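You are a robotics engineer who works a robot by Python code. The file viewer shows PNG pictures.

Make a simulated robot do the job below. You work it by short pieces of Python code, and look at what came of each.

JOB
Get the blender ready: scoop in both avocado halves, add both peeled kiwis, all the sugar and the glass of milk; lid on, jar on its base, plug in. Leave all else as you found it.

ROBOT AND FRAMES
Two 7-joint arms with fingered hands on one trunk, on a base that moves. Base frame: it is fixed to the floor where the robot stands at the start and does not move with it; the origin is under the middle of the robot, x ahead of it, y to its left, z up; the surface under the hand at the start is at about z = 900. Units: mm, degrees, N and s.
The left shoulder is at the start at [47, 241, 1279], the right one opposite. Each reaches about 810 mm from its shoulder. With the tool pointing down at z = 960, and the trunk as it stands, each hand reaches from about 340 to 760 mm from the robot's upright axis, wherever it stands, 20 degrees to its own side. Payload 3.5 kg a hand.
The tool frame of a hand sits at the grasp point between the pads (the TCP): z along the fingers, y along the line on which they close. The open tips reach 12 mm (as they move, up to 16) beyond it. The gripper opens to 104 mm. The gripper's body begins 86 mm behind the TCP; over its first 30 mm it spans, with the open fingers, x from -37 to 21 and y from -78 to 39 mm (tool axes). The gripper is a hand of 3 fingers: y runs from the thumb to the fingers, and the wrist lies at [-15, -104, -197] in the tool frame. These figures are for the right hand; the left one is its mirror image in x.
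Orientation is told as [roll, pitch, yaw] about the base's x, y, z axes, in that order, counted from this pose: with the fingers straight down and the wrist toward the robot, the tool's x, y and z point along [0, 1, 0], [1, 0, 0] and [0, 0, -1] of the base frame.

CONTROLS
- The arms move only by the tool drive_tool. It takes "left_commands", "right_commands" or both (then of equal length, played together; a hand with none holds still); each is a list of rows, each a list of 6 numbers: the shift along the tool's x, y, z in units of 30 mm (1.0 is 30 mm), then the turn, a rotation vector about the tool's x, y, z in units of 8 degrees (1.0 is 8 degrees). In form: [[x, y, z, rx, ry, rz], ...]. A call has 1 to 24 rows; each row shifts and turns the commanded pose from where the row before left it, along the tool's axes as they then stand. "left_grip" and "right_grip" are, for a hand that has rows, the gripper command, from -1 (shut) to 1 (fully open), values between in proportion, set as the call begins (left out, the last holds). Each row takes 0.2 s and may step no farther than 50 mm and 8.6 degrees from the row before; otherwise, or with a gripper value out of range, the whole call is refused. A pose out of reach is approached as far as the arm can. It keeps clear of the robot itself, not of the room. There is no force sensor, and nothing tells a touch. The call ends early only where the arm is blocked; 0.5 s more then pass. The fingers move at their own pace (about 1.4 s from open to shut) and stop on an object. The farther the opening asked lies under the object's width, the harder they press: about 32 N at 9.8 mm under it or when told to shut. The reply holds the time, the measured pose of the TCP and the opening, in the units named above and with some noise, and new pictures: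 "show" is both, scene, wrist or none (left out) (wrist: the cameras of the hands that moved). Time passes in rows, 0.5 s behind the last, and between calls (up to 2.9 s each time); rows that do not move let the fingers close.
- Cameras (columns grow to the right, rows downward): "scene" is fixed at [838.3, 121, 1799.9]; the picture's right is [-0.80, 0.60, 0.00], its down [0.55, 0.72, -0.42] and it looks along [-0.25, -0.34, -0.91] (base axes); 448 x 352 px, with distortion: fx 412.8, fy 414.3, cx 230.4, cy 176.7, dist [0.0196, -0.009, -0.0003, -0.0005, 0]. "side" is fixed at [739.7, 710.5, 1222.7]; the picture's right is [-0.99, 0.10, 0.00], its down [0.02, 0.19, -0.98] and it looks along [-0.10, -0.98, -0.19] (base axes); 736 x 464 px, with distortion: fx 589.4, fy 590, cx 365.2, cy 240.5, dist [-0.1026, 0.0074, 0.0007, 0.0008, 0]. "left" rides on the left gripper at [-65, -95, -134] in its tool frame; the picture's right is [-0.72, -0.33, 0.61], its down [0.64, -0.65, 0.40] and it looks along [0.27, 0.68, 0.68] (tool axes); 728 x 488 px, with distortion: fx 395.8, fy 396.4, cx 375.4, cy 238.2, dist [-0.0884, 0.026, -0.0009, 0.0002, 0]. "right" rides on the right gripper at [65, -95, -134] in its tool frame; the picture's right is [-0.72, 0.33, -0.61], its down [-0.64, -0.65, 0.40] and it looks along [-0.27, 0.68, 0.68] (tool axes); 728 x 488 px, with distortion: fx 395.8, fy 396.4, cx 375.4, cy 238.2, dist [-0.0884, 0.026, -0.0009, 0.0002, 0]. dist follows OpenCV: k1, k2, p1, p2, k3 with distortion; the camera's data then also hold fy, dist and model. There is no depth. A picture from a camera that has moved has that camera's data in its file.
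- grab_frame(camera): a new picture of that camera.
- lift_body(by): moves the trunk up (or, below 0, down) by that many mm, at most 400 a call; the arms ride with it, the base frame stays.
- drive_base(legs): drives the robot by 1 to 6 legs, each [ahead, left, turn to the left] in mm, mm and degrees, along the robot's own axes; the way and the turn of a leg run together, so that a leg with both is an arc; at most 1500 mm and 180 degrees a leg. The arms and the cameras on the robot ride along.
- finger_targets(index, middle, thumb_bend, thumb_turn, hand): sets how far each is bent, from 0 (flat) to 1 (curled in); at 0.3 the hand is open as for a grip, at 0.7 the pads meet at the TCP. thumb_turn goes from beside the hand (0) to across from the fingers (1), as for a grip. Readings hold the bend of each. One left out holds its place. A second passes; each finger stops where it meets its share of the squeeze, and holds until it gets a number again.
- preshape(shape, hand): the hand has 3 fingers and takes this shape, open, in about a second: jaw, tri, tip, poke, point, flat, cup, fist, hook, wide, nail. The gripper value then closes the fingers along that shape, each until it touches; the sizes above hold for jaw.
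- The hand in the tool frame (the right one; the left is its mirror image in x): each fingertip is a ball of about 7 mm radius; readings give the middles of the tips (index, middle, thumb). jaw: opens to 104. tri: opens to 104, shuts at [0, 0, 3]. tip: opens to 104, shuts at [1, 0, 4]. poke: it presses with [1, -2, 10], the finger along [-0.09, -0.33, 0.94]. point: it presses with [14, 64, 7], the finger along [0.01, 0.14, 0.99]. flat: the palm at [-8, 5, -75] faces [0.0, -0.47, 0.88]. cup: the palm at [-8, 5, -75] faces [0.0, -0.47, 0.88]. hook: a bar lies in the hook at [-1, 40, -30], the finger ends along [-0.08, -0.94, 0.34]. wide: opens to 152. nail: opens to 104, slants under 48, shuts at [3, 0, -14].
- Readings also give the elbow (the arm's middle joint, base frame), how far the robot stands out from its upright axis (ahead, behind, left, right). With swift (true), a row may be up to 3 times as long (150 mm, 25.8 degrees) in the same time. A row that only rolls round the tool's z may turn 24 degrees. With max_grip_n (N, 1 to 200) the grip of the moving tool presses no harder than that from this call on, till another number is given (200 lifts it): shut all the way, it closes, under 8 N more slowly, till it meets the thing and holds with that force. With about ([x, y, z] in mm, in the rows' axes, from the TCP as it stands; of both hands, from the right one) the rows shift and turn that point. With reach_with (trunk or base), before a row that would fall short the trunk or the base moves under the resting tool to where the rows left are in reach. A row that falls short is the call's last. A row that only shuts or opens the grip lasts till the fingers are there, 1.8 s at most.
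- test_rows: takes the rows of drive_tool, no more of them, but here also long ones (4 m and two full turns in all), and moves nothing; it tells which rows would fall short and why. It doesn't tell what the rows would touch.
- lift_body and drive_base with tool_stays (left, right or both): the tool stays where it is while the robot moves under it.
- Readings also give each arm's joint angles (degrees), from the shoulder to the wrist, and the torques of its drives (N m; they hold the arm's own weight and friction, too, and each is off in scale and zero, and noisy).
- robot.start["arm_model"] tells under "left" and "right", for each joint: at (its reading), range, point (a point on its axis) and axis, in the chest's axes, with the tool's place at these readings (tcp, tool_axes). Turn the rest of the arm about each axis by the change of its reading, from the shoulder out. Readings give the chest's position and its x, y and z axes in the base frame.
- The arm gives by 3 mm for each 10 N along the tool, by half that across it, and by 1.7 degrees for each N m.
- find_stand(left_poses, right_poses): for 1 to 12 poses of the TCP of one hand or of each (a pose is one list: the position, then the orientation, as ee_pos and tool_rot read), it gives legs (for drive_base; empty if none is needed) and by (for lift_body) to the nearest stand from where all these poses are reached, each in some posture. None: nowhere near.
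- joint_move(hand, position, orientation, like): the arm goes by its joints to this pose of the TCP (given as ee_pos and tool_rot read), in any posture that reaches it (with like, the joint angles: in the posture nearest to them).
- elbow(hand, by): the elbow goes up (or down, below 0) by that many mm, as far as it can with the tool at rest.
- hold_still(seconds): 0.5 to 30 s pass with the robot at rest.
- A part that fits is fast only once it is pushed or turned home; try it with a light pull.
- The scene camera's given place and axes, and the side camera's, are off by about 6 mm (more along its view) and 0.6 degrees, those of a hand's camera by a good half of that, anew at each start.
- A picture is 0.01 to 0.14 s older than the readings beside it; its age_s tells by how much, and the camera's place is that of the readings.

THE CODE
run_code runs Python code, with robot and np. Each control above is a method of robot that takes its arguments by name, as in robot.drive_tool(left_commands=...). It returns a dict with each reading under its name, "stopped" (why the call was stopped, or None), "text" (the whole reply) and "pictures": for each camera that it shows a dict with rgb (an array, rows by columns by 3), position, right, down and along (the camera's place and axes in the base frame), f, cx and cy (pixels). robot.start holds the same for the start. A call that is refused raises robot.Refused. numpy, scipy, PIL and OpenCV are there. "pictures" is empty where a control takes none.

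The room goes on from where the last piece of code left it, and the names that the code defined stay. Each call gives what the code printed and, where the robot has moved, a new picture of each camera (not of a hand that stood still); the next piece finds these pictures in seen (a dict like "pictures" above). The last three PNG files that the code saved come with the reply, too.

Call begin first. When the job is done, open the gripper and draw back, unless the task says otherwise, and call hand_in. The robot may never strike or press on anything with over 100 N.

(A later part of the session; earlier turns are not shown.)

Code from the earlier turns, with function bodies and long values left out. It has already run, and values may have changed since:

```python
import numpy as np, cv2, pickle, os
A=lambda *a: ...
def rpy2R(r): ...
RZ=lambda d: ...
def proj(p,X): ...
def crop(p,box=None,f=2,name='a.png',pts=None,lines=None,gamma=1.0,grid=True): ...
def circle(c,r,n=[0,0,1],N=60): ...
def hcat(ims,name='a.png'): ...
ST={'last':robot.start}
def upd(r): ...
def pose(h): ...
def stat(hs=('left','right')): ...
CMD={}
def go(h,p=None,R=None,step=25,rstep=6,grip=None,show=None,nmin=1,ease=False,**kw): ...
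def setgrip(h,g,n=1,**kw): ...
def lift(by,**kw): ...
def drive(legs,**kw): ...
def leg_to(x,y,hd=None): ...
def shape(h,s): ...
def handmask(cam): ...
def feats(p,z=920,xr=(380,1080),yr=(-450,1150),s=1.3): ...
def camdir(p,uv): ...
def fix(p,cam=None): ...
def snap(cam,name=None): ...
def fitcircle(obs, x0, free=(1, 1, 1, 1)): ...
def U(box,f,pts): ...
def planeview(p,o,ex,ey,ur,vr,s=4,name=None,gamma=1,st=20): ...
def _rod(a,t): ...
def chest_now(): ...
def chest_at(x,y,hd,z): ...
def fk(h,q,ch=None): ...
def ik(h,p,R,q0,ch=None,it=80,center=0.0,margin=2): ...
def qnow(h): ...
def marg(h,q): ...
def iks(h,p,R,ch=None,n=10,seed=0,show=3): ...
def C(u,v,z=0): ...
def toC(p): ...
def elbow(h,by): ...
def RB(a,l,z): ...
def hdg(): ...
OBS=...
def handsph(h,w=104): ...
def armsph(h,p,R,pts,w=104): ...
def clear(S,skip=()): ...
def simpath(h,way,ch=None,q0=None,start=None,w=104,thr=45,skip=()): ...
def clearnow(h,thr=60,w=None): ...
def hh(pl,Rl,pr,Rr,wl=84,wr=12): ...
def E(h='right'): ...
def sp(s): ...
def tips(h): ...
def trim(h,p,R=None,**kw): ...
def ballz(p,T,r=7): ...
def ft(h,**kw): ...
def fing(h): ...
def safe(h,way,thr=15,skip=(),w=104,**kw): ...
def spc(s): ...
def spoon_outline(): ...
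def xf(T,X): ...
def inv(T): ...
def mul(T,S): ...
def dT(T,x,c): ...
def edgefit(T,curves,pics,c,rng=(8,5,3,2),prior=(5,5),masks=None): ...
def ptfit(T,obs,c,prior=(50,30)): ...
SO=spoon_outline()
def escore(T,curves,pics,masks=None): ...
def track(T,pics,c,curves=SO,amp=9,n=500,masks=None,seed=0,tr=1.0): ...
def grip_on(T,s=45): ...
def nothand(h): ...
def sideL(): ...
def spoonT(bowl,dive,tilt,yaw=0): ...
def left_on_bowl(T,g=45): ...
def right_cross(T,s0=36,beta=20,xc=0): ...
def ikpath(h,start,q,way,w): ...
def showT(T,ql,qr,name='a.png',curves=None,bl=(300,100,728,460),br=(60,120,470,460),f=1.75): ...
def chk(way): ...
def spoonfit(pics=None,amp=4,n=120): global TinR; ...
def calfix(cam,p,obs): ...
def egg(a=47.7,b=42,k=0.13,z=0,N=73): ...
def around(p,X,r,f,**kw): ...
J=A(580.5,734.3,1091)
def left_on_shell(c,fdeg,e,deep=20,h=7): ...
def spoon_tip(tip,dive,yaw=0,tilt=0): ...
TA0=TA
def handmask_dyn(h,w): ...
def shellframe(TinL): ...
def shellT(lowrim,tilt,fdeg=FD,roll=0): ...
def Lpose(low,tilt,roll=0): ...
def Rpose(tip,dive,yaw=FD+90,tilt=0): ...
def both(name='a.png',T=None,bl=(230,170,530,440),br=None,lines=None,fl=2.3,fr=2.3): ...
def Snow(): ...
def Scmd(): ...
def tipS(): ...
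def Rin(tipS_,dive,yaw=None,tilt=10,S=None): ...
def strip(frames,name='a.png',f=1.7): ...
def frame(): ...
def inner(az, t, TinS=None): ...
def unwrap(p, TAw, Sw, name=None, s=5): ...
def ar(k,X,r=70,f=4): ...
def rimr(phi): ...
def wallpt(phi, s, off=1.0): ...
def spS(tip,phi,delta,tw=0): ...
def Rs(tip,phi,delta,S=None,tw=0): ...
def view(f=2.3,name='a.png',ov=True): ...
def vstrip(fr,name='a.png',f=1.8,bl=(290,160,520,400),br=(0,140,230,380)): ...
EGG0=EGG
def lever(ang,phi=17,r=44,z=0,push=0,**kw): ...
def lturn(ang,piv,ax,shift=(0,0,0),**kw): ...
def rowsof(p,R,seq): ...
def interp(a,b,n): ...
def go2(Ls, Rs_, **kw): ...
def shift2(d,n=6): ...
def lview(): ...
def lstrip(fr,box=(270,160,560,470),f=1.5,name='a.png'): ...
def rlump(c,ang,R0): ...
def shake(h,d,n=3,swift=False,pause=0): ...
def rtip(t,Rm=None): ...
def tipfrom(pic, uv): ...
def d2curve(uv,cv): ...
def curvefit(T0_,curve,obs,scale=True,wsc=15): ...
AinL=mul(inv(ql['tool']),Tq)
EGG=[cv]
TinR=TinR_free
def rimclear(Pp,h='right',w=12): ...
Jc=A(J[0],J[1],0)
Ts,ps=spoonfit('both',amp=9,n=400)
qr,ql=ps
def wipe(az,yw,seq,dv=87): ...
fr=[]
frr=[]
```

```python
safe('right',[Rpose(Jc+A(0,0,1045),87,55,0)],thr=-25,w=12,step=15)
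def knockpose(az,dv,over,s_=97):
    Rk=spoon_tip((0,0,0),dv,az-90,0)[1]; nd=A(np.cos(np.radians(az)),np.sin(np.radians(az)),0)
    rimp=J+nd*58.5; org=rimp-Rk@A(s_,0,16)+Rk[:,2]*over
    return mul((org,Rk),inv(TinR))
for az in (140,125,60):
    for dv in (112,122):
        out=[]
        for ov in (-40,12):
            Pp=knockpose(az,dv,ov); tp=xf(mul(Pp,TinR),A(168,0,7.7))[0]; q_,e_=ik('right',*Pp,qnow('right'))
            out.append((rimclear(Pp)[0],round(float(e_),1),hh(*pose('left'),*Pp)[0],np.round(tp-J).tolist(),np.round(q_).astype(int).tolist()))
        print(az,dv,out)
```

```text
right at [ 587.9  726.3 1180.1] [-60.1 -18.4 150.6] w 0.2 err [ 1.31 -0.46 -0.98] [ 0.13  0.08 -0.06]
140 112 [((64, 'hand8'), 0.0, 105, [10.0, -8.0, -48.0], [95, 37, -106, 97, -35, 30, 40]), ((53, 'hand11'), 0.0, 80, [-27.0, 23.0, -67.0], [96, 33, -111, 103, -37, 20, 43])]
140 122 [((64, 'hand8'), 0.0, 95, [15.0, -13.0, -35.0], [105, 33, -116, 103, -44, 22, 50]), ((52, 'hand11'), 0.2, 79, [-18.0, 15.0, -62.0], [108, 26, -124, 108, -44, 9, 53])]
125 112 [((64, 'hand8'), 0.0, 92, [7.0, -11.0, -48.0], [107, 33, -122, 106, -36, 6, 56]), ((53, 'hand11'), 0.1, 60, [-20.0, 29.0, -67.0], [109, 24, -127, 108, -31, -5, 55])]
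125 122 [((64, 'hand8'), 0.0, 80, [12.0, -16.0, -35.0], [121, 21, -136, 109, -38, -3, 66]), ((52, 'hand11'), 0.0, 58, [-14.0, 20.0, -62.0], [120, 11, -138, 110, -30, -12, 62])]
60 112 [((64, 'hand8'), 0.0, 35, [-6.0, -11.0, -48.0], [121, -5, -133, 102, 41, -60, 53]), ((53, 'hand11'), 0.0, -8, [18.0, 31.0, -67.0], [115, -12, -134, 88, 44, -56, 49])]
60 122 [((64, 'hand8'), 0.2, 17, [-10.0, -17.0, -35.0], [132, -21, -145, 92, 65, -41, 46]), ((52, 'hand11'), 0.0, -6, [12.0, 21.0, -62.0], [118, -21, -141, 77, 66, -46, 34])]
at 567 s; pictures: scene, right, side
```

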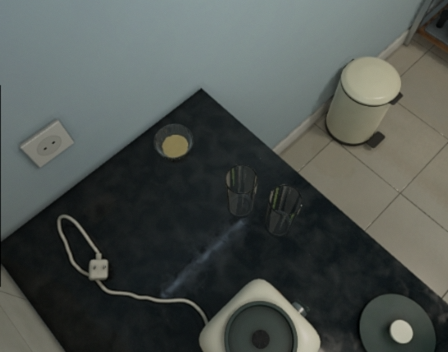

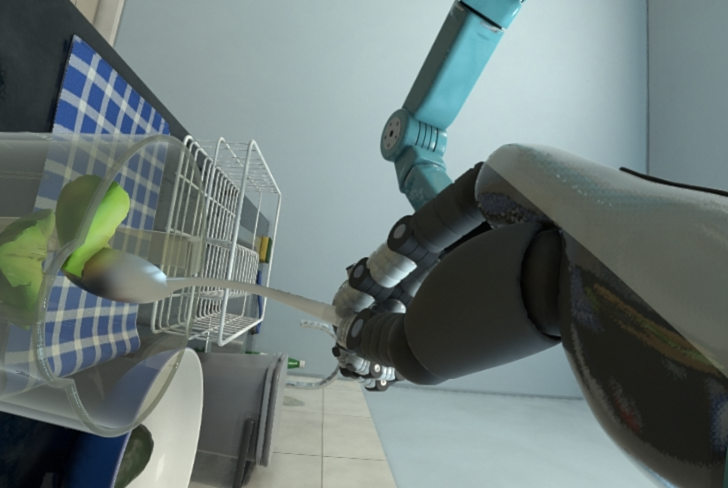

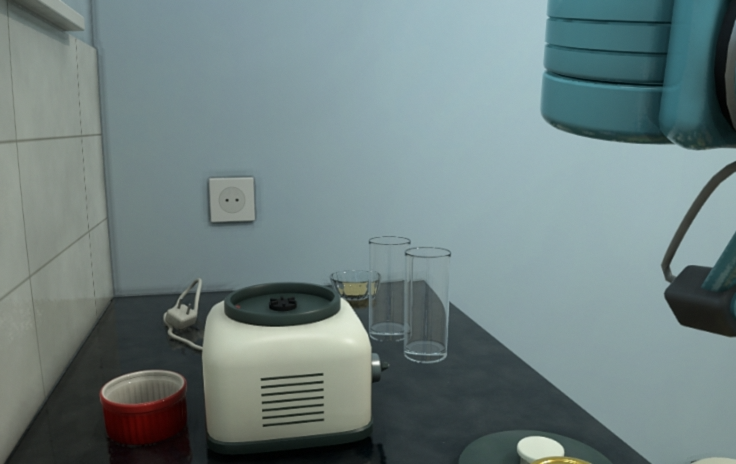

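```python
fr=[];frr=[]
safe('right',[knockpose(140,120,-38)],thr=5,w=12,step=15,rstep=5); upd(robot.hold_still(seconds=1))
Ts,ps=spoonfit('both',amp=5,n=250); fr.append(ps[1]); frr.append(ps[0])
go('right',*knockpose(140,120,-38))
def knock(h,d,n=1,swift=False):
    Rm=CMD[h][1]; v=(Rm.T@A(d)/30).tolist(); dn=v+[0,0,0]; up=[-x_ for x_ in v]+[0,0,0]
    r=robot.drive_tool(**{h+'_commands':([dn,[0]*6,up,[0]*6])*n},**({'swift':True} if swift else {})); upd(r); print(r['stopped'],pose(h)[0]-CMD[h][0]); return r
knock('right',knockpose(140,120,11)[0]-knockpose(140,120,-38)[0]); fr.append(lview()); frr.append(snap('right'))
hcat([crop(fr[0],(420,190,728,470),1.5,None,gamma=.8),crop(fr[1],(420,190,728,470),1.5,None,gamma=.8),crop(frr[0],(0,110,280,390),1.5,None,gamma=.8),crop(frr[1],(0,110,280,390),1.5,None,gamma=.8)],'a.png')
```

```text
right at [ 542.8  762.3 1171.2] [-57.1  14.4 145.7] w 0.2 err [ 1.72 -1.58 -0.66] [0.3  0.02 0.23]
tip in tool [113.57 -28.17  65.47] normal [0.14 0.97 0.2 ] grip at [35.59 -0.95  5.28] score 6.1
right at [ 544.   762.3 1170.3] [-57.7  16.9 146.3] w 0.2 err [ 1.49 -1.63  0.51] [ 0.04 -0.02  0.01]
None [ 1.39 -1.03 -2.49]
at 572 s; pictures: scene, right, side, a.png
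```

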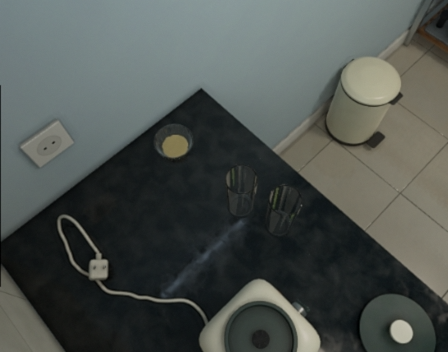

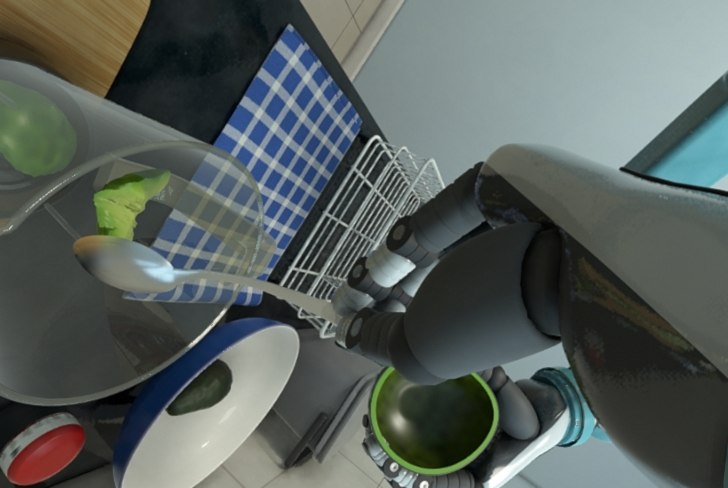

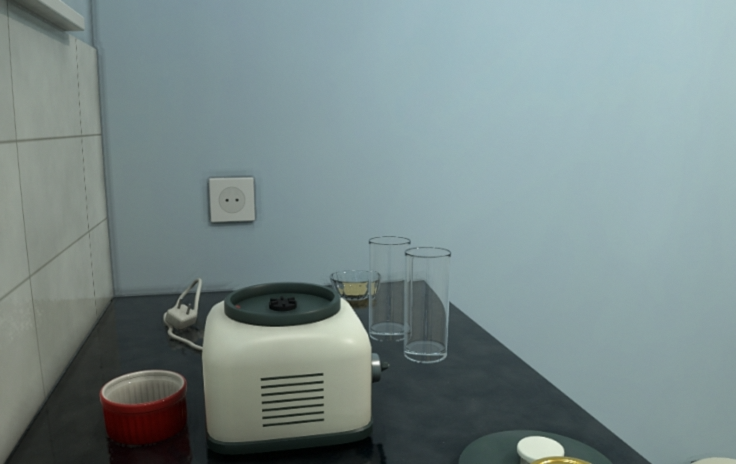

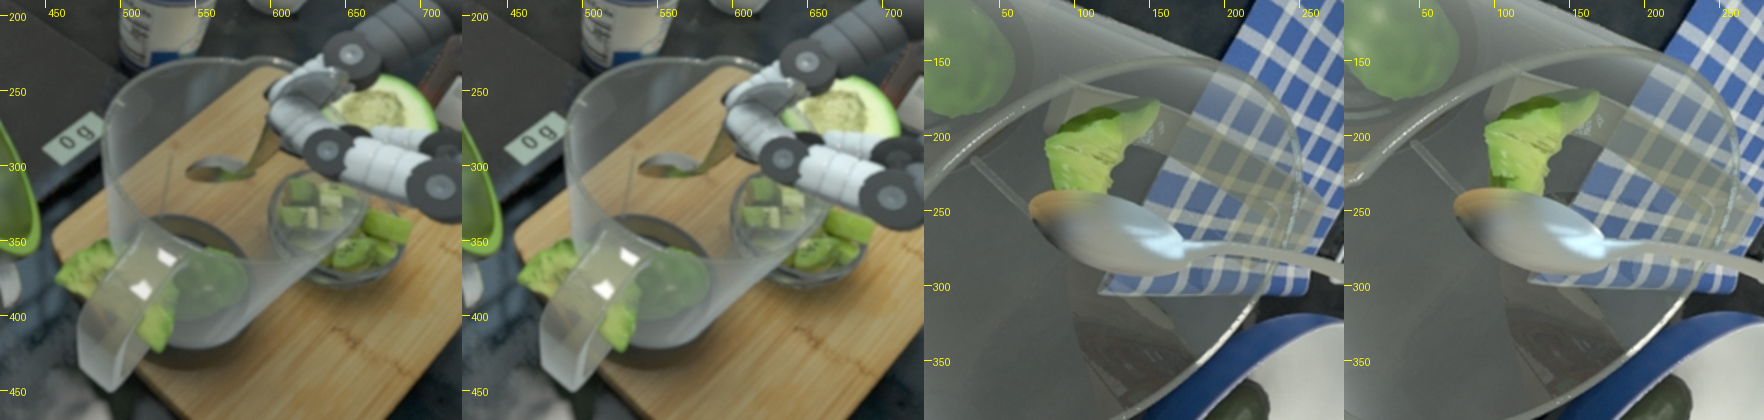

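```python
safe('right',[Rpose(Jc+A(0,5,1060),82,8,0)],thr=5,w=12,step=15,rstep=5)
Ts,ps=spoonfit('both',amp=6,n=300)
fr=[];frr=[]
wipe(98,8,((48,1035),(48.5,1008),(47,990),(45.5,974)),dv=81)
lstrip(fr,box=(420,240,660,470),f=1.8); lstrip(frr,box=(0,130,240,380),f=1.8,name='b.png')
```

```text
right at [ 582.   718.5 1191.2] [-61.6 -21.  104.6] w 0.2 err [ 0.32 -0.06 -1.26] [0.07 0.21 0.21]
tip in tool [115.89 -27.11  67.36] normal [0.13 0.97 0.18] grip at [32.9  -0.3   5.97] score 7.7
right at [ 576.2  759.1 1168.1] [-61.6 -21.1 103.6] w 0.2 err [ 1.58  0.05 -1.75] [0.21 0.23 0.07]
right at [ 576.6  759.7 1141.7] [-61.6 -21.1 103.6] w 0.2 err [ 2.05  0.15 -1.15] [0.21 0.23 0.07]
right at [ 575.8  756.9 1127.9] [-61.9 -21.1 103.8] w 0.2 err [ 1.04 -1.16  3.05] [ 0.27 -0.04  0.17]
right at [ 577.7  755.4 1115.6] [-62.4 -21.2 103.7] w 0.2 err [ 2.73 -1.17  6.75] [ 0.48 -0.47 -0.11]
at 578 s; pictures: scene, right, side, a.png, b.png
```

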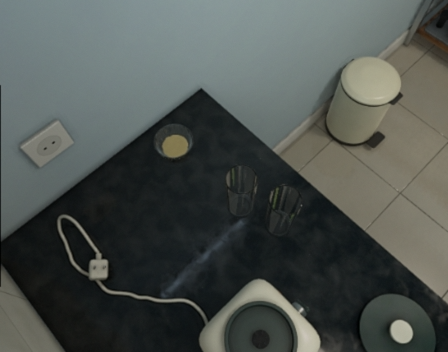

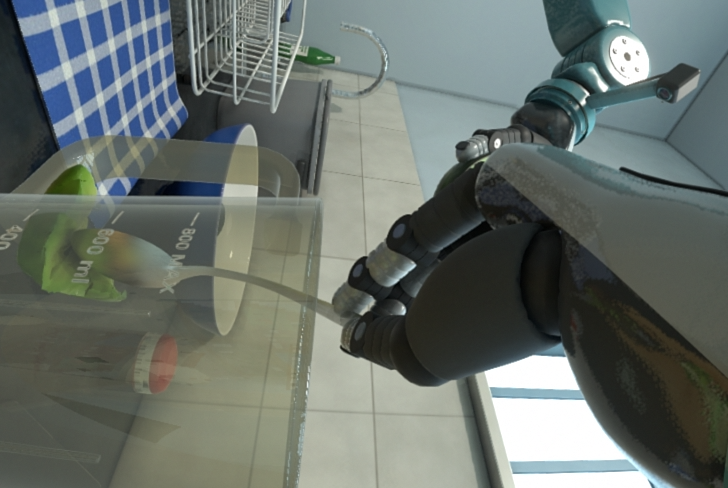

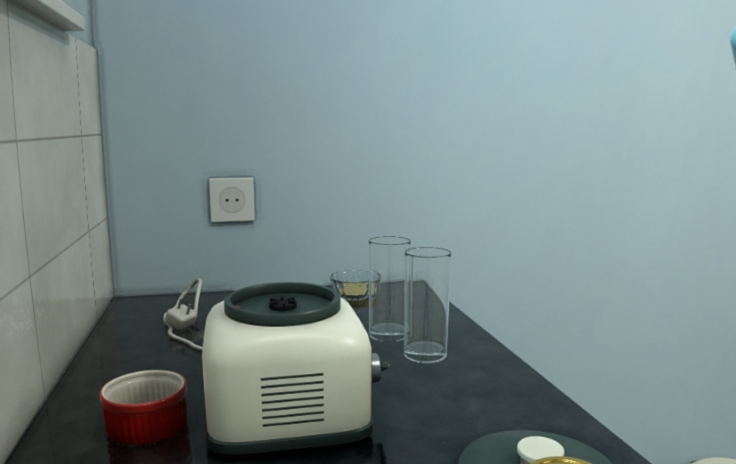

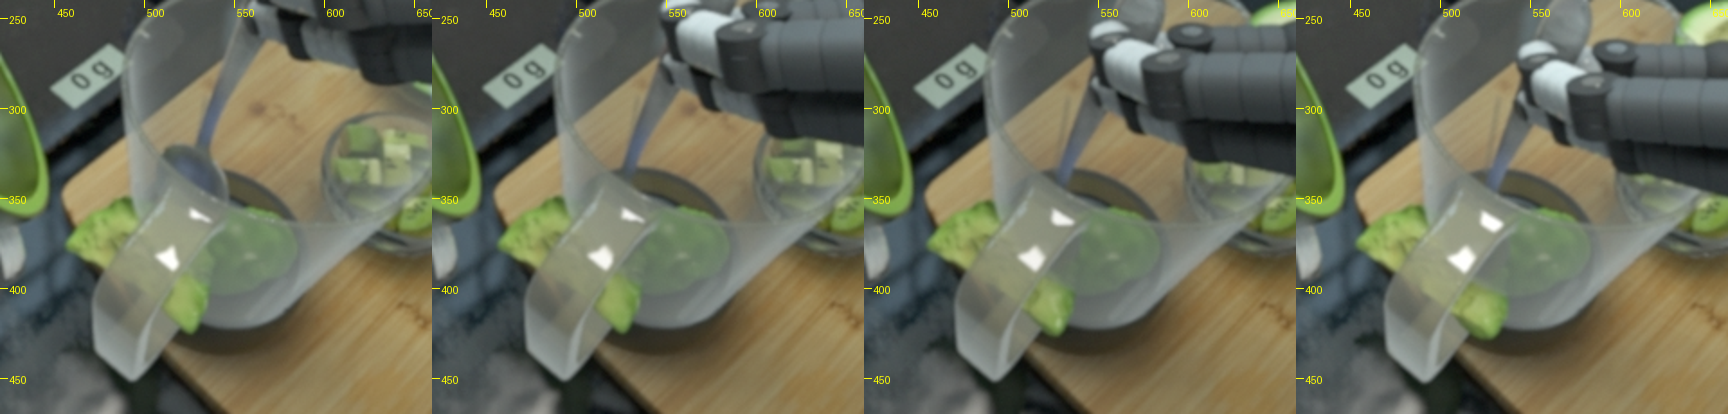

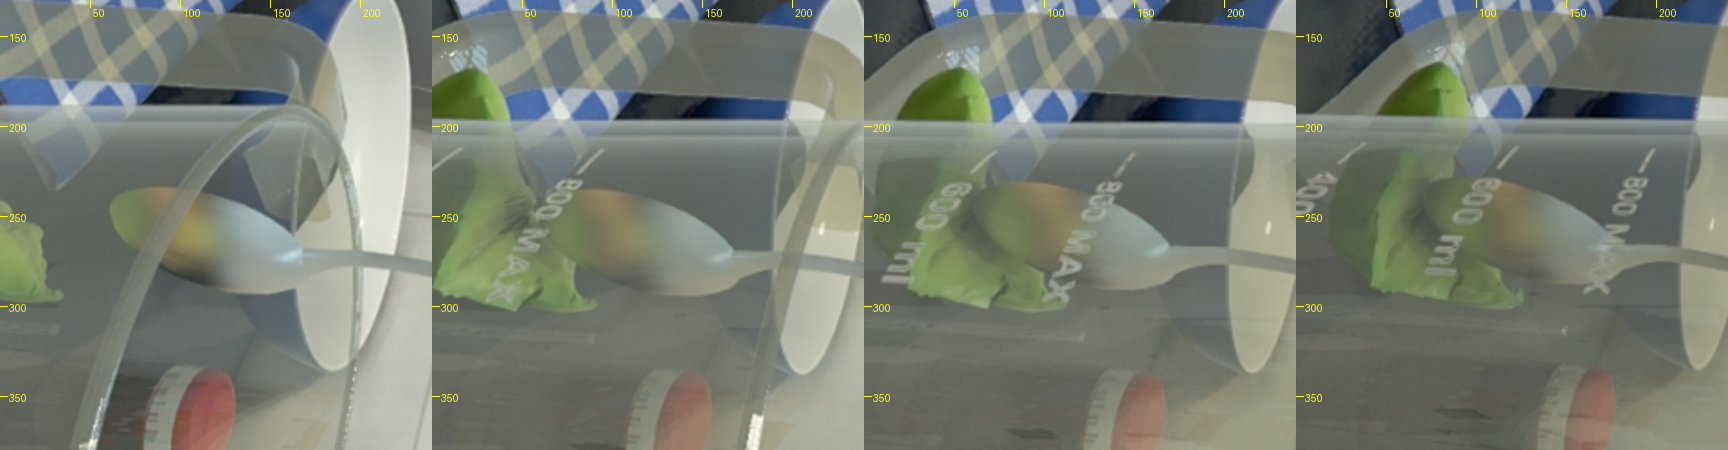

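```python
print(ST['last']['right_joint torques'])
p_,R_=CMD['right']; go('right',p_+A(0,0,45),R_,step=12); print(ST['last']['right_joint torques'])
safe('right',[Rpose(Jc+A(0,0,1075),82,8,0)],thr=5,w=12,step=15,rstep=5)
Ts,ps=spoonfit('both',amp=8,n=400); qr,ql=ps
hcat([crop(ql,(430,210,690,470),3.2,None,gamma=.8,lines=[xf(Ts,SO[1]),circle(J,60.7)]),crop(qr,(0,110,260,370),3.2,None,gamma=.8,lines=[xf(Ts,SO[1])])],'a.png')
```

```text
[5.5, 0.71, -0.54, 1.01, 0.77, 0.88, 0.3]
right at [ 576.5  756.4 1154.2] [-61.7 -20.8 103.5] w 0.2 err [ 1.53 -0.17  0.35] [-0.06  0.07 -0.06]
[12.32, 0.93, 4.8, 1.54, -0.25, -0.25, 0.03]
right at [ 582.4  713.3 1209. ] [-61.6 -20.2 103.5] w 0.2 err [ 1.42 -0.55 -1.22] [ 0.32  0.16 -0.03]
tip in tool [116.56 -24.78  63.81] normal [0.14 0.98 0.14] grip at [34.41 -0.03  6.34] score 7.6
at 581 s; pictures: scene, right, side, a.png
```

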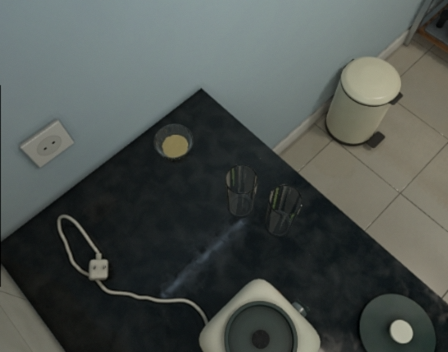

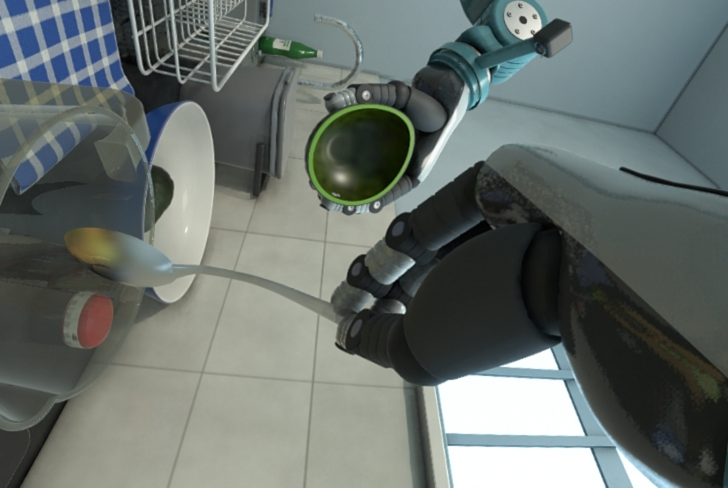

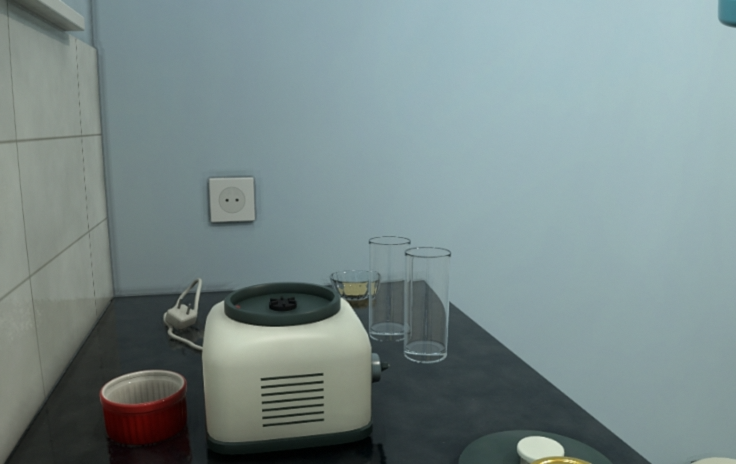

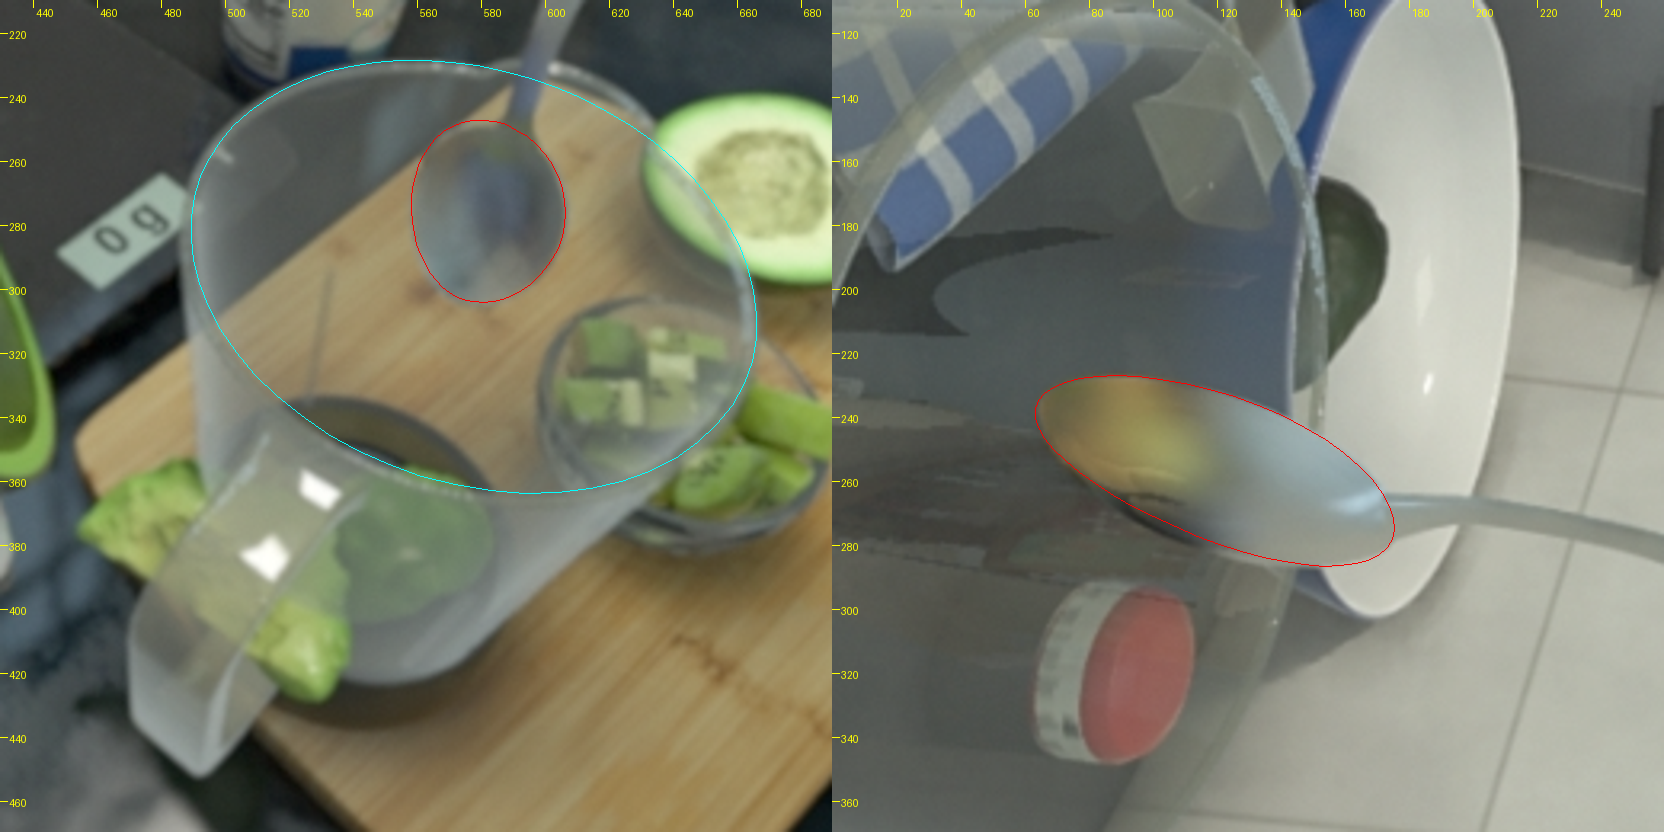

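```python
print(OBS)
safe('right',[Rpose(Jc+A(0,0,1130),82,8,0),Rpose(Jc+A(-20,-40,1170),70,8,0)],thr=5,w=12,step=20,rstep=5)
ql=snap('left'); qr=snap('right'); Tq=mul(ql['tool'],AinL); c_=proj(qr,Tq[0])[0]; L_=[xf(Tq,EGG[0])]
hcat([crop(ql,(270,170,480,380),3.5,None,gamma=.8,lines=L_),crop(qr,(int(c_[0])-105,int(c_[1])-105,int(c_[0])+105,int(c_[1])+105),3.5,None,gamma=.8,lines=L_)],'a.png')
```

```text
{'glass1': (612, -141, 35, 1042), 'glass2': (567, -50, 35, 1042), 'sugar': (655, -357, 42, 950), 'base': (767, 114, 110, 1048), 'honey': (571, 397, 38, 1006), 'milk': (778, 402, 42, 985), 'yog': (786, 562, 52, 1015), 'avoB': (597, 516, 48, 954), 'kbowl': (556, 643, 42, 985), 'jar': (580.5, 734.3, 66, 1093), 'jarh': (553, 828, 20, 1085), 'plate': (925, 368, 66, 950), 'ramekin': (925, 160, 42, 950), 'lidd': (533, 255.7, 72, 914), 'knob': (533, 255.7, 21, 935)}
right at [ 567.2  646.3 1296.5] [-63.9 -31.  102. ] w 0.2 err [ 2.81 -1.1  -0.22] [ 0.2   0.05 -0.1 ]
at 583 s; pictures: scene, right, side, a.png
```

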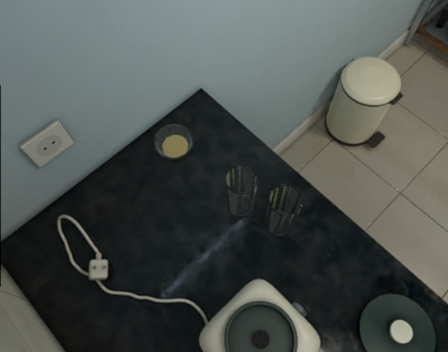

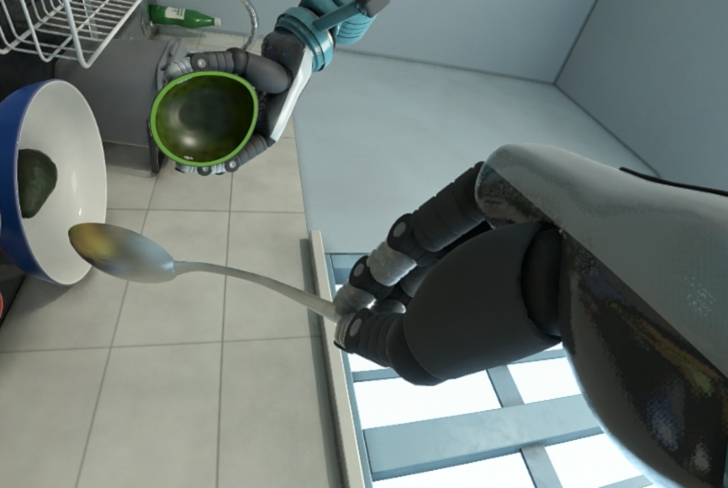

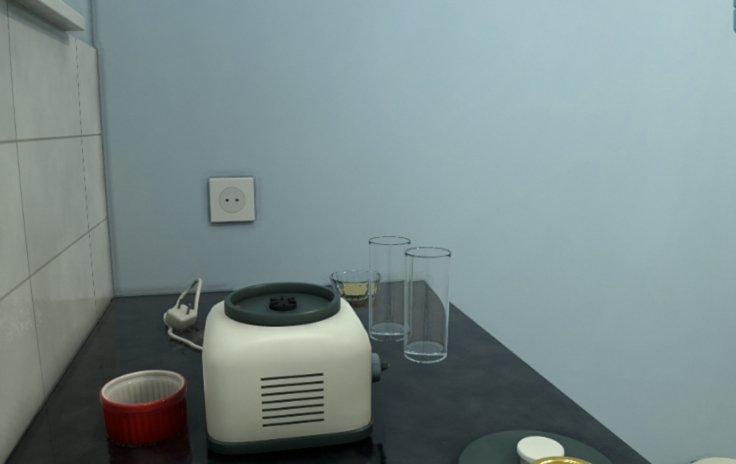

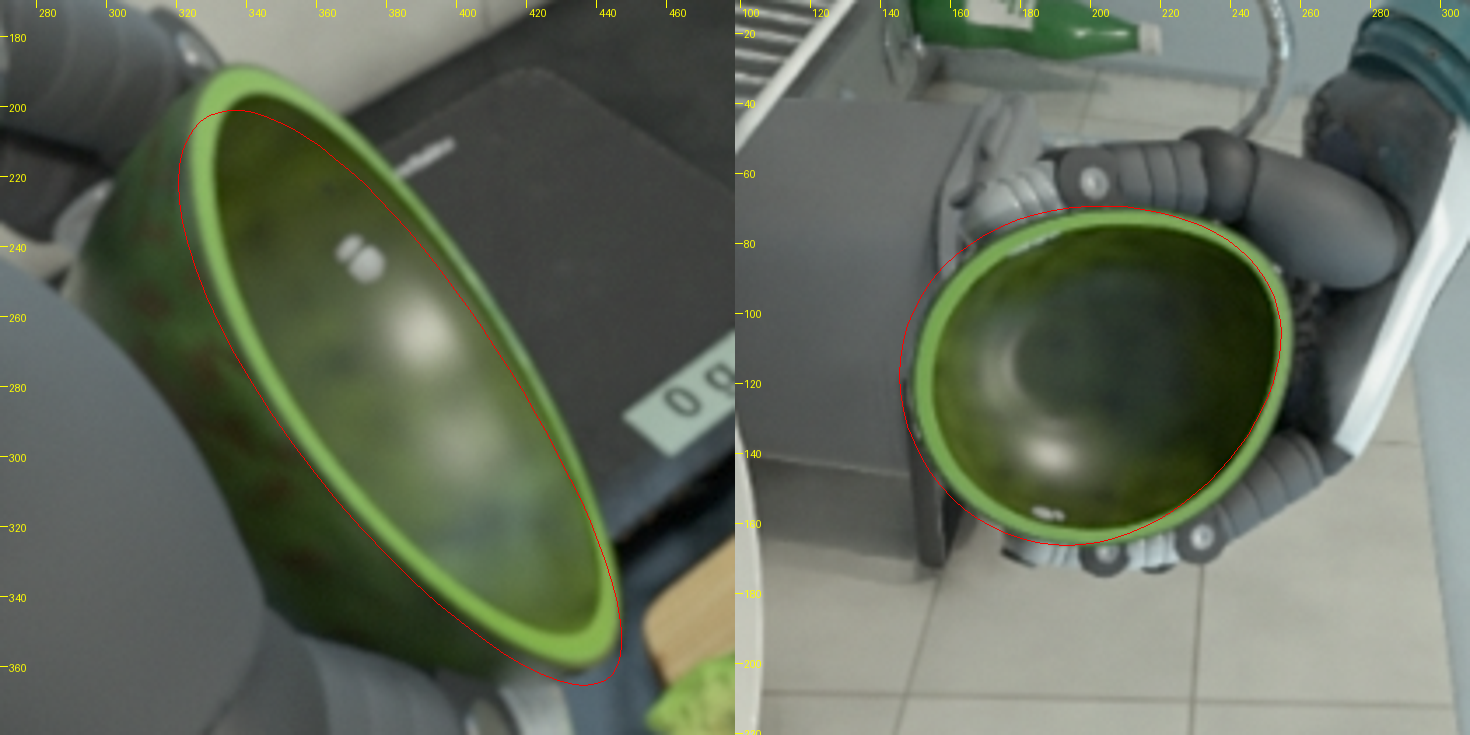

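```python
ptsL=[(323,212),(326,194),(335,188),(348,194),(370,213),(395,241),(420,277),(438,311),(446,338),(443,355),(433,360),(418,355),(400,343),(380,325),(360,299),(340,266),(327,236)]
ptsR=[(150,120),(155,101),(170,83),(190,73),(212,70),(232,74),(249,86),(257,104),(255,124),(245,144),(228,159),(205,166),(182,163),(163,151),(153,136)]
Tq,cv=curvefit(Tq,EGG0[0]*A(1,.92,1),[(ql,ptsL),(qr,ptsR)])
AinL=mul(inv(ql['tool']),Tq); EGG=[cv]; SinL=shellframe(AinL); print(AinL)
def placeA(f,e,dz=0):
    Rl=left_on_shell((0,0,0),f,e)[1]; sc=xf(AinL,A(0,0,10))[0]
    return A(TA0[0][0],TA0[0][1],900+44.5+dz)-Rl@sc,Rl
for f_ in (-36,):
    Pp=placeA(f_,18,3); ax_=Pp[1]@AinL[1][:,0]; print(Pp[0],'pointed az',np.degrees(np.arctan2(ax_[1],ax_[0])))
    for st in ((28,69,-21),(40,120,-15),(20,160,-15),(0,100,-5)):
        for cz in (1365,1325):
            ch=chest_at(*st,cz); q_,e_=ik('left',*Pp,qnow('left'),ch,it=200)
            print(st,cz,np.round(q_),round(e_,1),{k:v for k,v in clear(armsph('left',*Pp,fk('left',q_,ch)[2],60)).items() if v[0]<40})
```

```text
rms 1.04 scale [0.98 1.03]
(array([-18.65,   3.11, -16.37]), array([[-0.08,  0.12, -0.99],
       [-0.45, -0.89, -0.07],
       [-0.89,  0.44,  0.13]]))
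[533.84  62.87 915.69] pointed az 172.938853595279
(28, 69, -21) 1365 [-12. -12.  -6.  84. -98. -30. 170.] 39.5 {'counter': (-2, 'hand8')}
(28, 69, -21) 1325 [ -6.   4. -27.  94. -77. -50. 165.] 0.1 {'counter': (-2, 'hand8')}
(40, 120, -15) 1365 [ -5. -13. -19.  73. -97. -39. 170.] 52.0 {'counter': (-2, 'hand8')}
(40, 120, -15) 1325 [  1.  -3. -36.  83. -81. -53. 167.] 0.0 {'counter': (-2, 'hand8')}
(20, 160, -15) 1365 [  2. -15. -21.  63. -96. -43. 170.] 63.2 {'counter': (-2, 'hand8')}
(20, 160, -15) 1325 [  9.  -8. -38.  72. -81. -55. 169.] 0.0 {'counter': (-2, 'hand8')}
(0, 100, -5) 1365 [  9.  -8. -35.  61. -82. -42. 170.] 53.8 {'counter': (-2, 'hand8')}
(0, 100, -5) 1325 [  8. -11. -31.  71. -85. -40. 166.] 0.0 {'counter': (-2, 'hand8')}
at 583 s; pictures: none, as the robot has not moved
```

```python
def base_now(): return A(ST['last']['robot x, y, heading'])
def relT(st): return (A(st[0],st[1],0),RZ(st[2]))
def chk(h,Pp,st,cz,w=12,q0=None,thr=80):
    ch=chest_at(*st,cz); q_,e_=ik(h,*Pp,qnow(h) if q0 is None else q0,ch,it=200)
    return np.round(q_).astype(int).tolist(),round(float(e_),1),{k:v for k,v in clear(armsph(h,*Pp,fk(h,q_,ch)[2],w)).items() if v[0]<thr}
stA=(28,69,-21)
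for rp,ry in (((470,-130,1300),(-65,-45,85)),((470,-130,1300),(-60,-50,70)),((450,-100,1280),(-55,-55,60))):
    Prel=(A(rp),rpy2R(ry)); print(rp,ry,chk('right',mul(relT(stA),Prel),stA,1365),hh(*placeA(-44,22,150),*mul(relT(stA),Prel))[0], xf(mul(mul(relT(stA),Prel),TinR),A(168,0,7.7)))
for e_ in (20,25):
    for dz in (3,200): print(e_,dz,chk('left',placeA(-44,e_,dz),stA,1325,60,thr=40))
```

```text
(470, -130, 1300) (-65, -45, 85) ([72, 68, -85, 139, -39, -36, 70], 0.0, {'wallR': (8, 'fore0.0')}) 257 [[ 461.32 -156.02 1188.71]]
(470, -130, 1300) (-60, -50, 70) ([92, 59, -109, 142, -36, -63, 75], 4.6, {'wallR': (7, 'fore0.0')}) 227 [[ 474.23 -154.03 1195.63]]
(450, -100, 1280) (-55, -55, 60) ([82, 45, -108, 142, -40, -85, 72], 8.9, {'wallR': (29, 'fore0.0')}) 175 [[ 476.13 -115.14 1183.95]]
20 3 ([-9, 6, -23, 98, -71, -40, 157], 0.0, {'counter': (-2, 'hand8'), 'lidd': (38, 'hand5')})
20 200 ([17, 32, -47, 134, -36, -88, 141], 0.0, {})
25 3 ([-4, 15, -32, 102, -59, -52, 152], 0.0, {'counter': (-3, 'hand8'), 'lidd': (39, 'hand6')})
25 200 ([24, 34, -51, 136, -29, -95, 140], 0.2, {})
at 583 s; pictures: none, as the robot has not moved
```

```python
stA=(30,135,-15); here=base_now()
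print(chk('left',placeA(-44,20,3),stA,1325,60,thr=40))
PR=mul(relT(here),(A(500,-230,1250),rpy2R([-20,-70,40])))
safe('right',[PR],thr=20,w=12,step=25)
PLrel=mul(inv(relT(stA)),placeA(-44,20,300)); PLrel=(PLrel[0]+A(0,60,0),PLrel[1]); PL=mul(relT(here),PLrel); print(PL[0],hh(*PL,*PR))
safe('left',[PL],thr=20,w=60,step=25); stat()
print(chk('right',mul(mul(relT(stA),inv(relT(here))),pose('right')),stA,1365,thr=150))
```

```text
([1, -3, -33, 85, -75, -43, 158], 0.0, {'counter': (-2, 'hand8'), 'lidd': (38, 'hand5')})
right at [ 588.9  534.5 1249.4] [-19.9 -70.   46.7] w 0.2 err [ 1.29 -1.33 -0.6 ] [ 0.02  0.02 -0.11]
[ 549.19  884.46 1212.52] (285, 'hand11', 'hand8')
left at [ 548.4  883.6 1210.8] [-69.9  -0.1  67.7] w 52.9 err [-0.79 -0.86 -1.72] [ 0.13  0.05 -0.2 ]
left [548.4, 883.6, 1210.8] [-69.9, -0.1, 67.7] w 52.9 q [34.5, 26.8, -51.9, 131.0, -23.5, -93.7, 136.2] elb [219.6, 1078.9, 1140.2]
right [590.6, 534.9, 1249.8] [-20.2, -70.0, 47.0] w 0.2 q [41.0, 73.1, -64.5, 125.1, -71.6, -40.3, 127.7] elb [237.0, 199.8, 1284.9]
t 588.2 base [63.6, 704.1, 6.9] chest [76.8, 705.0, 1365.1]
([41, 74, -64, 126, -72, -41, 128], 0.0, {'wallR': (74, 'fore0.0')})
at 588 s; pictures: scene, right, left, side
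```

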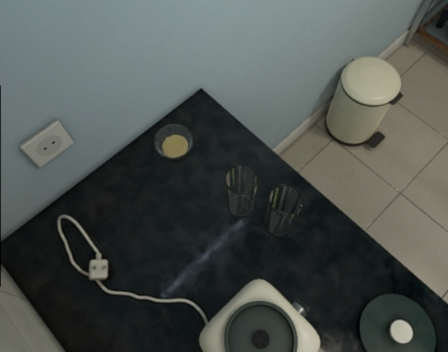

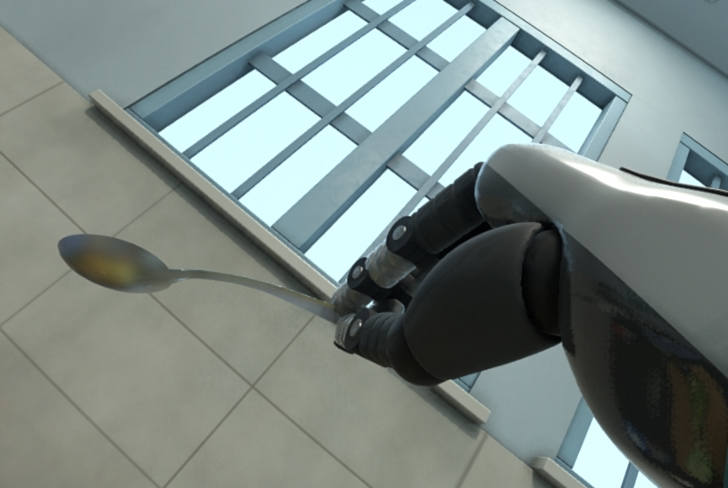

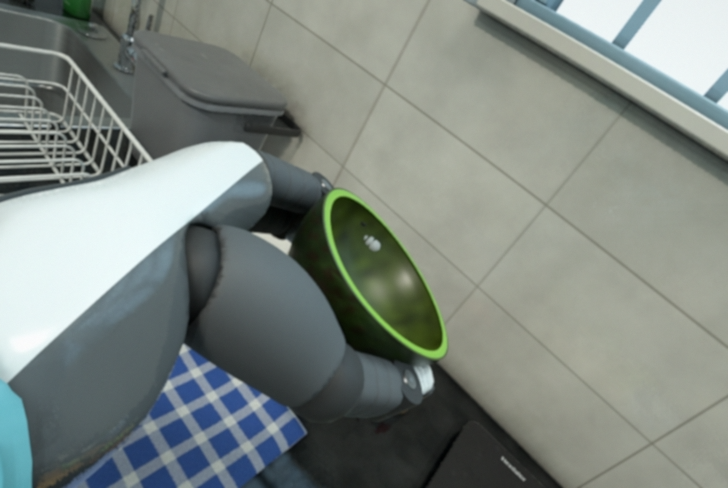

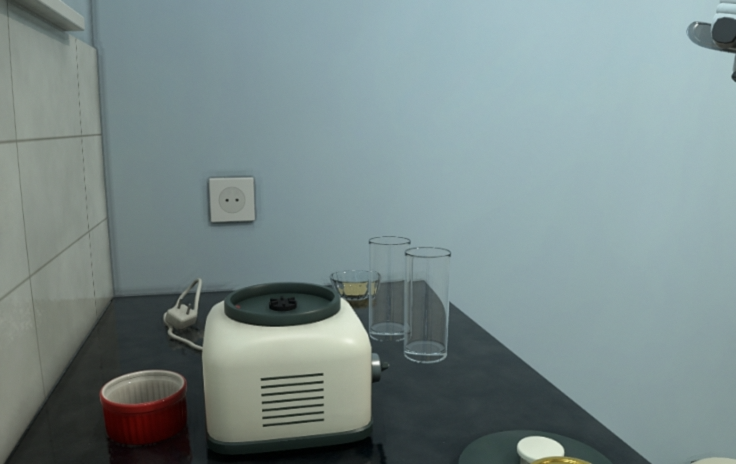

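```python
setgrip('left',-1,n=2,max_grip_n=5)
elbow('right',-140); stat()
print(chk('right',mul(mul(relT(stA),inv(relT(here))),pose('right')),stA,1365,thr=150))
drive([leg_to(*stA)] if np.ndim(leg_to(*stA))==1 else leg_to(*stA)); stat()
clearnow('left'); clearnow('right')
```

```text
left at [ 547.9  884.2 1210.8] [-69.9  -0.1  67.7] w 54.8 err [-1.29 -0.26 -1.72] [ 0.13  0.05 -0.2 ]
left [547.7, 883.8, 1211.1] [-69.9, -0.1, 67.7] w 54.8 q [34.4, 26.8, -51.9, 130.8, -23.6, -93.5, 136.3] elb [219.6, 1078.9, 1140.2]
right [590.7, 535.1, 1250.0] [-20.2, -70.0, 47.0] w 0.2 q [2.3, 45.6, -9.6, 125.0, -43.9, -8.3, 81.9] elb [179.9, 261.1, 1148.3]
t 591.6 base [63.6, 704.1, 6.9] chest [76.7, 705.2, 1365.1]
([2, 46, -9, 126, -44, -8, 82], 0.0, {})
base [-79.0, 155.2, -15.4]
left [438.8, 141.3, 1212.6] [-70.0, 0.0, 45.7] w 54.7 q [34.4, 26.8, -51.9, 130.8, -23.6, -93.5, 136.3] elb [207.6, 447.6, 1138.5]
right [347.1, -197.5, 1250.8] [-20.3, -69.9, 25.0] w 0.2 q [2.4, 45.7, -9.7, 125.1, -44.1, -8.4, 82.2] elb [-138.2, -297.2, 1149.9]
t 595.0 base [-79.0, 155.2, -15.4] chest [-64.0, 152.0, 1364.4]
left clear {}
right clear {}
at 595 s; pictures: scene, right, left, side
```

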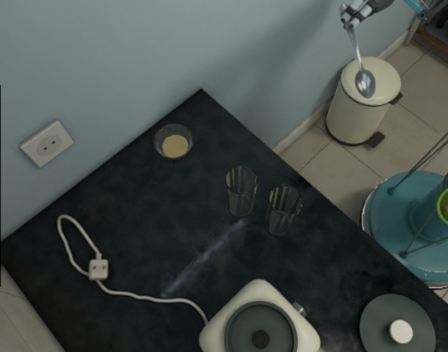

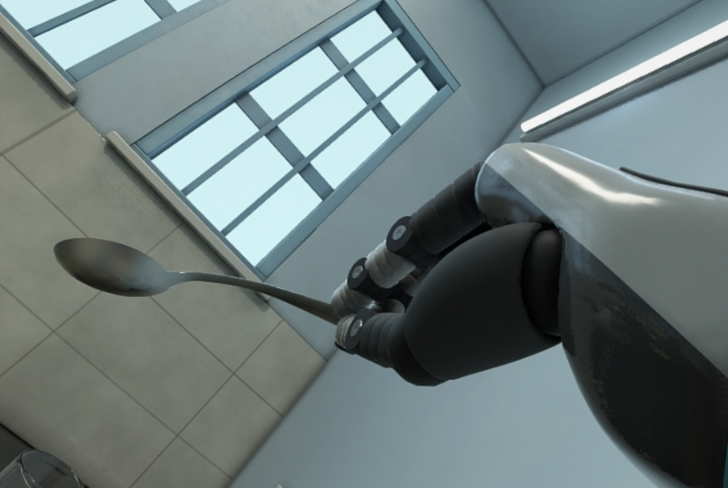

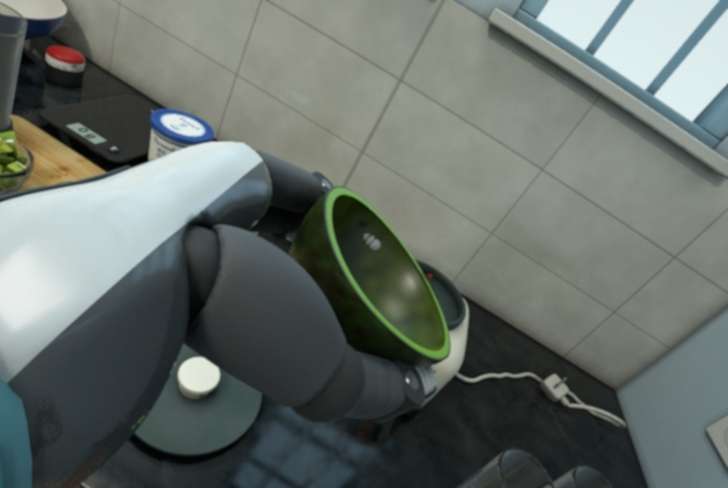

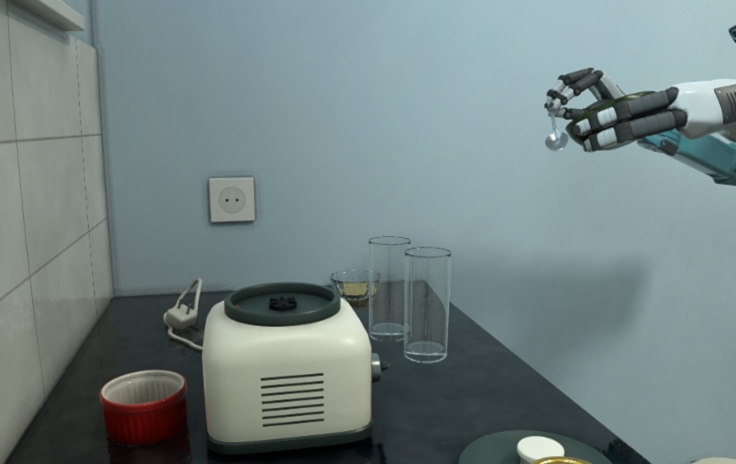

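```python
def goto(x_,y_,hd=None,turnfirst=False,**kw):
    b=base_now(); hd=b[2] if hd is None else hd; dh=(hd-b[2]+180)%360-180; legs=[]
    d_=RZ(-(hd if turnfirst else b[2]))@A(x_-b[0],y_-b[1],0)
    if turnfirst and abs(dh)>0.7: legs.append([0,0,float(dh)])
    if np.hypot(d_[0],d_[1])>3: legs.append([float(d_[0]),float(d_[1]),0])
    if not turnfirst and abs(dh)>0.7: legs.append([0,0,float(dh)])
    if legs: drive(legs,**kw)
goto(30,135); lift(-40); stat()
safe('left',[placeA(-44,20,120),placeA(-44,20,25)],thr=8,w=60,step=25); trim('left',*placeA(-44,20,25))
sd=snap('side'); sc=snap('scene'); Tq=mul(pose('left'),AinL)
hcat([crop(sd,(440,330,640,464),4,None,gamma=.7,lines=[xf(Tq,EGG[0]),xf(TA0,EGG0[0])]),crop(sc,(280,190,420,324),4,None,gamma=.7,lines=[xf(Tq,EGG[0]),xf(TA0,EGG0[0])])],'a.png')
```

```text
base [30.5, 135.3, -15.2]
left [547.3, 119.0, 1172.6] [-70.0, -0.2, 45.4] w 53.4 q [34.5, 26.7, -51.8, 131.9, -24.3, -94.1, 135.8] elb [319.0, 425.7, 1095.7]
right [454.4, -218.9, 1212.0] [-20.3, -70.0, 24.9] w 0.2 q [1.1, 41.4, -5.7, 126.3, -13.5, -6.3, 49.1] elb [-27.6, -303.5, 1093.4]
t 597.9 base [30.8, 135.2, -15.2] chest [48.8, 129.8, 1325.4]
left at [532.2  63.9 935.9] [-69.8  -0.1  46.1] w 53.2 err [-0.09  0.63 -1.62] [0.21 0.07 0.1 ]
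left at [531.8  62.9 939.5] [-69.9   0.5  46.1] w 53.2 err [-0.57  0.26  0.37] [-0.08  0.49  0.2 ]
at 602 s; pictures: scene, right, left, side, a.png
```

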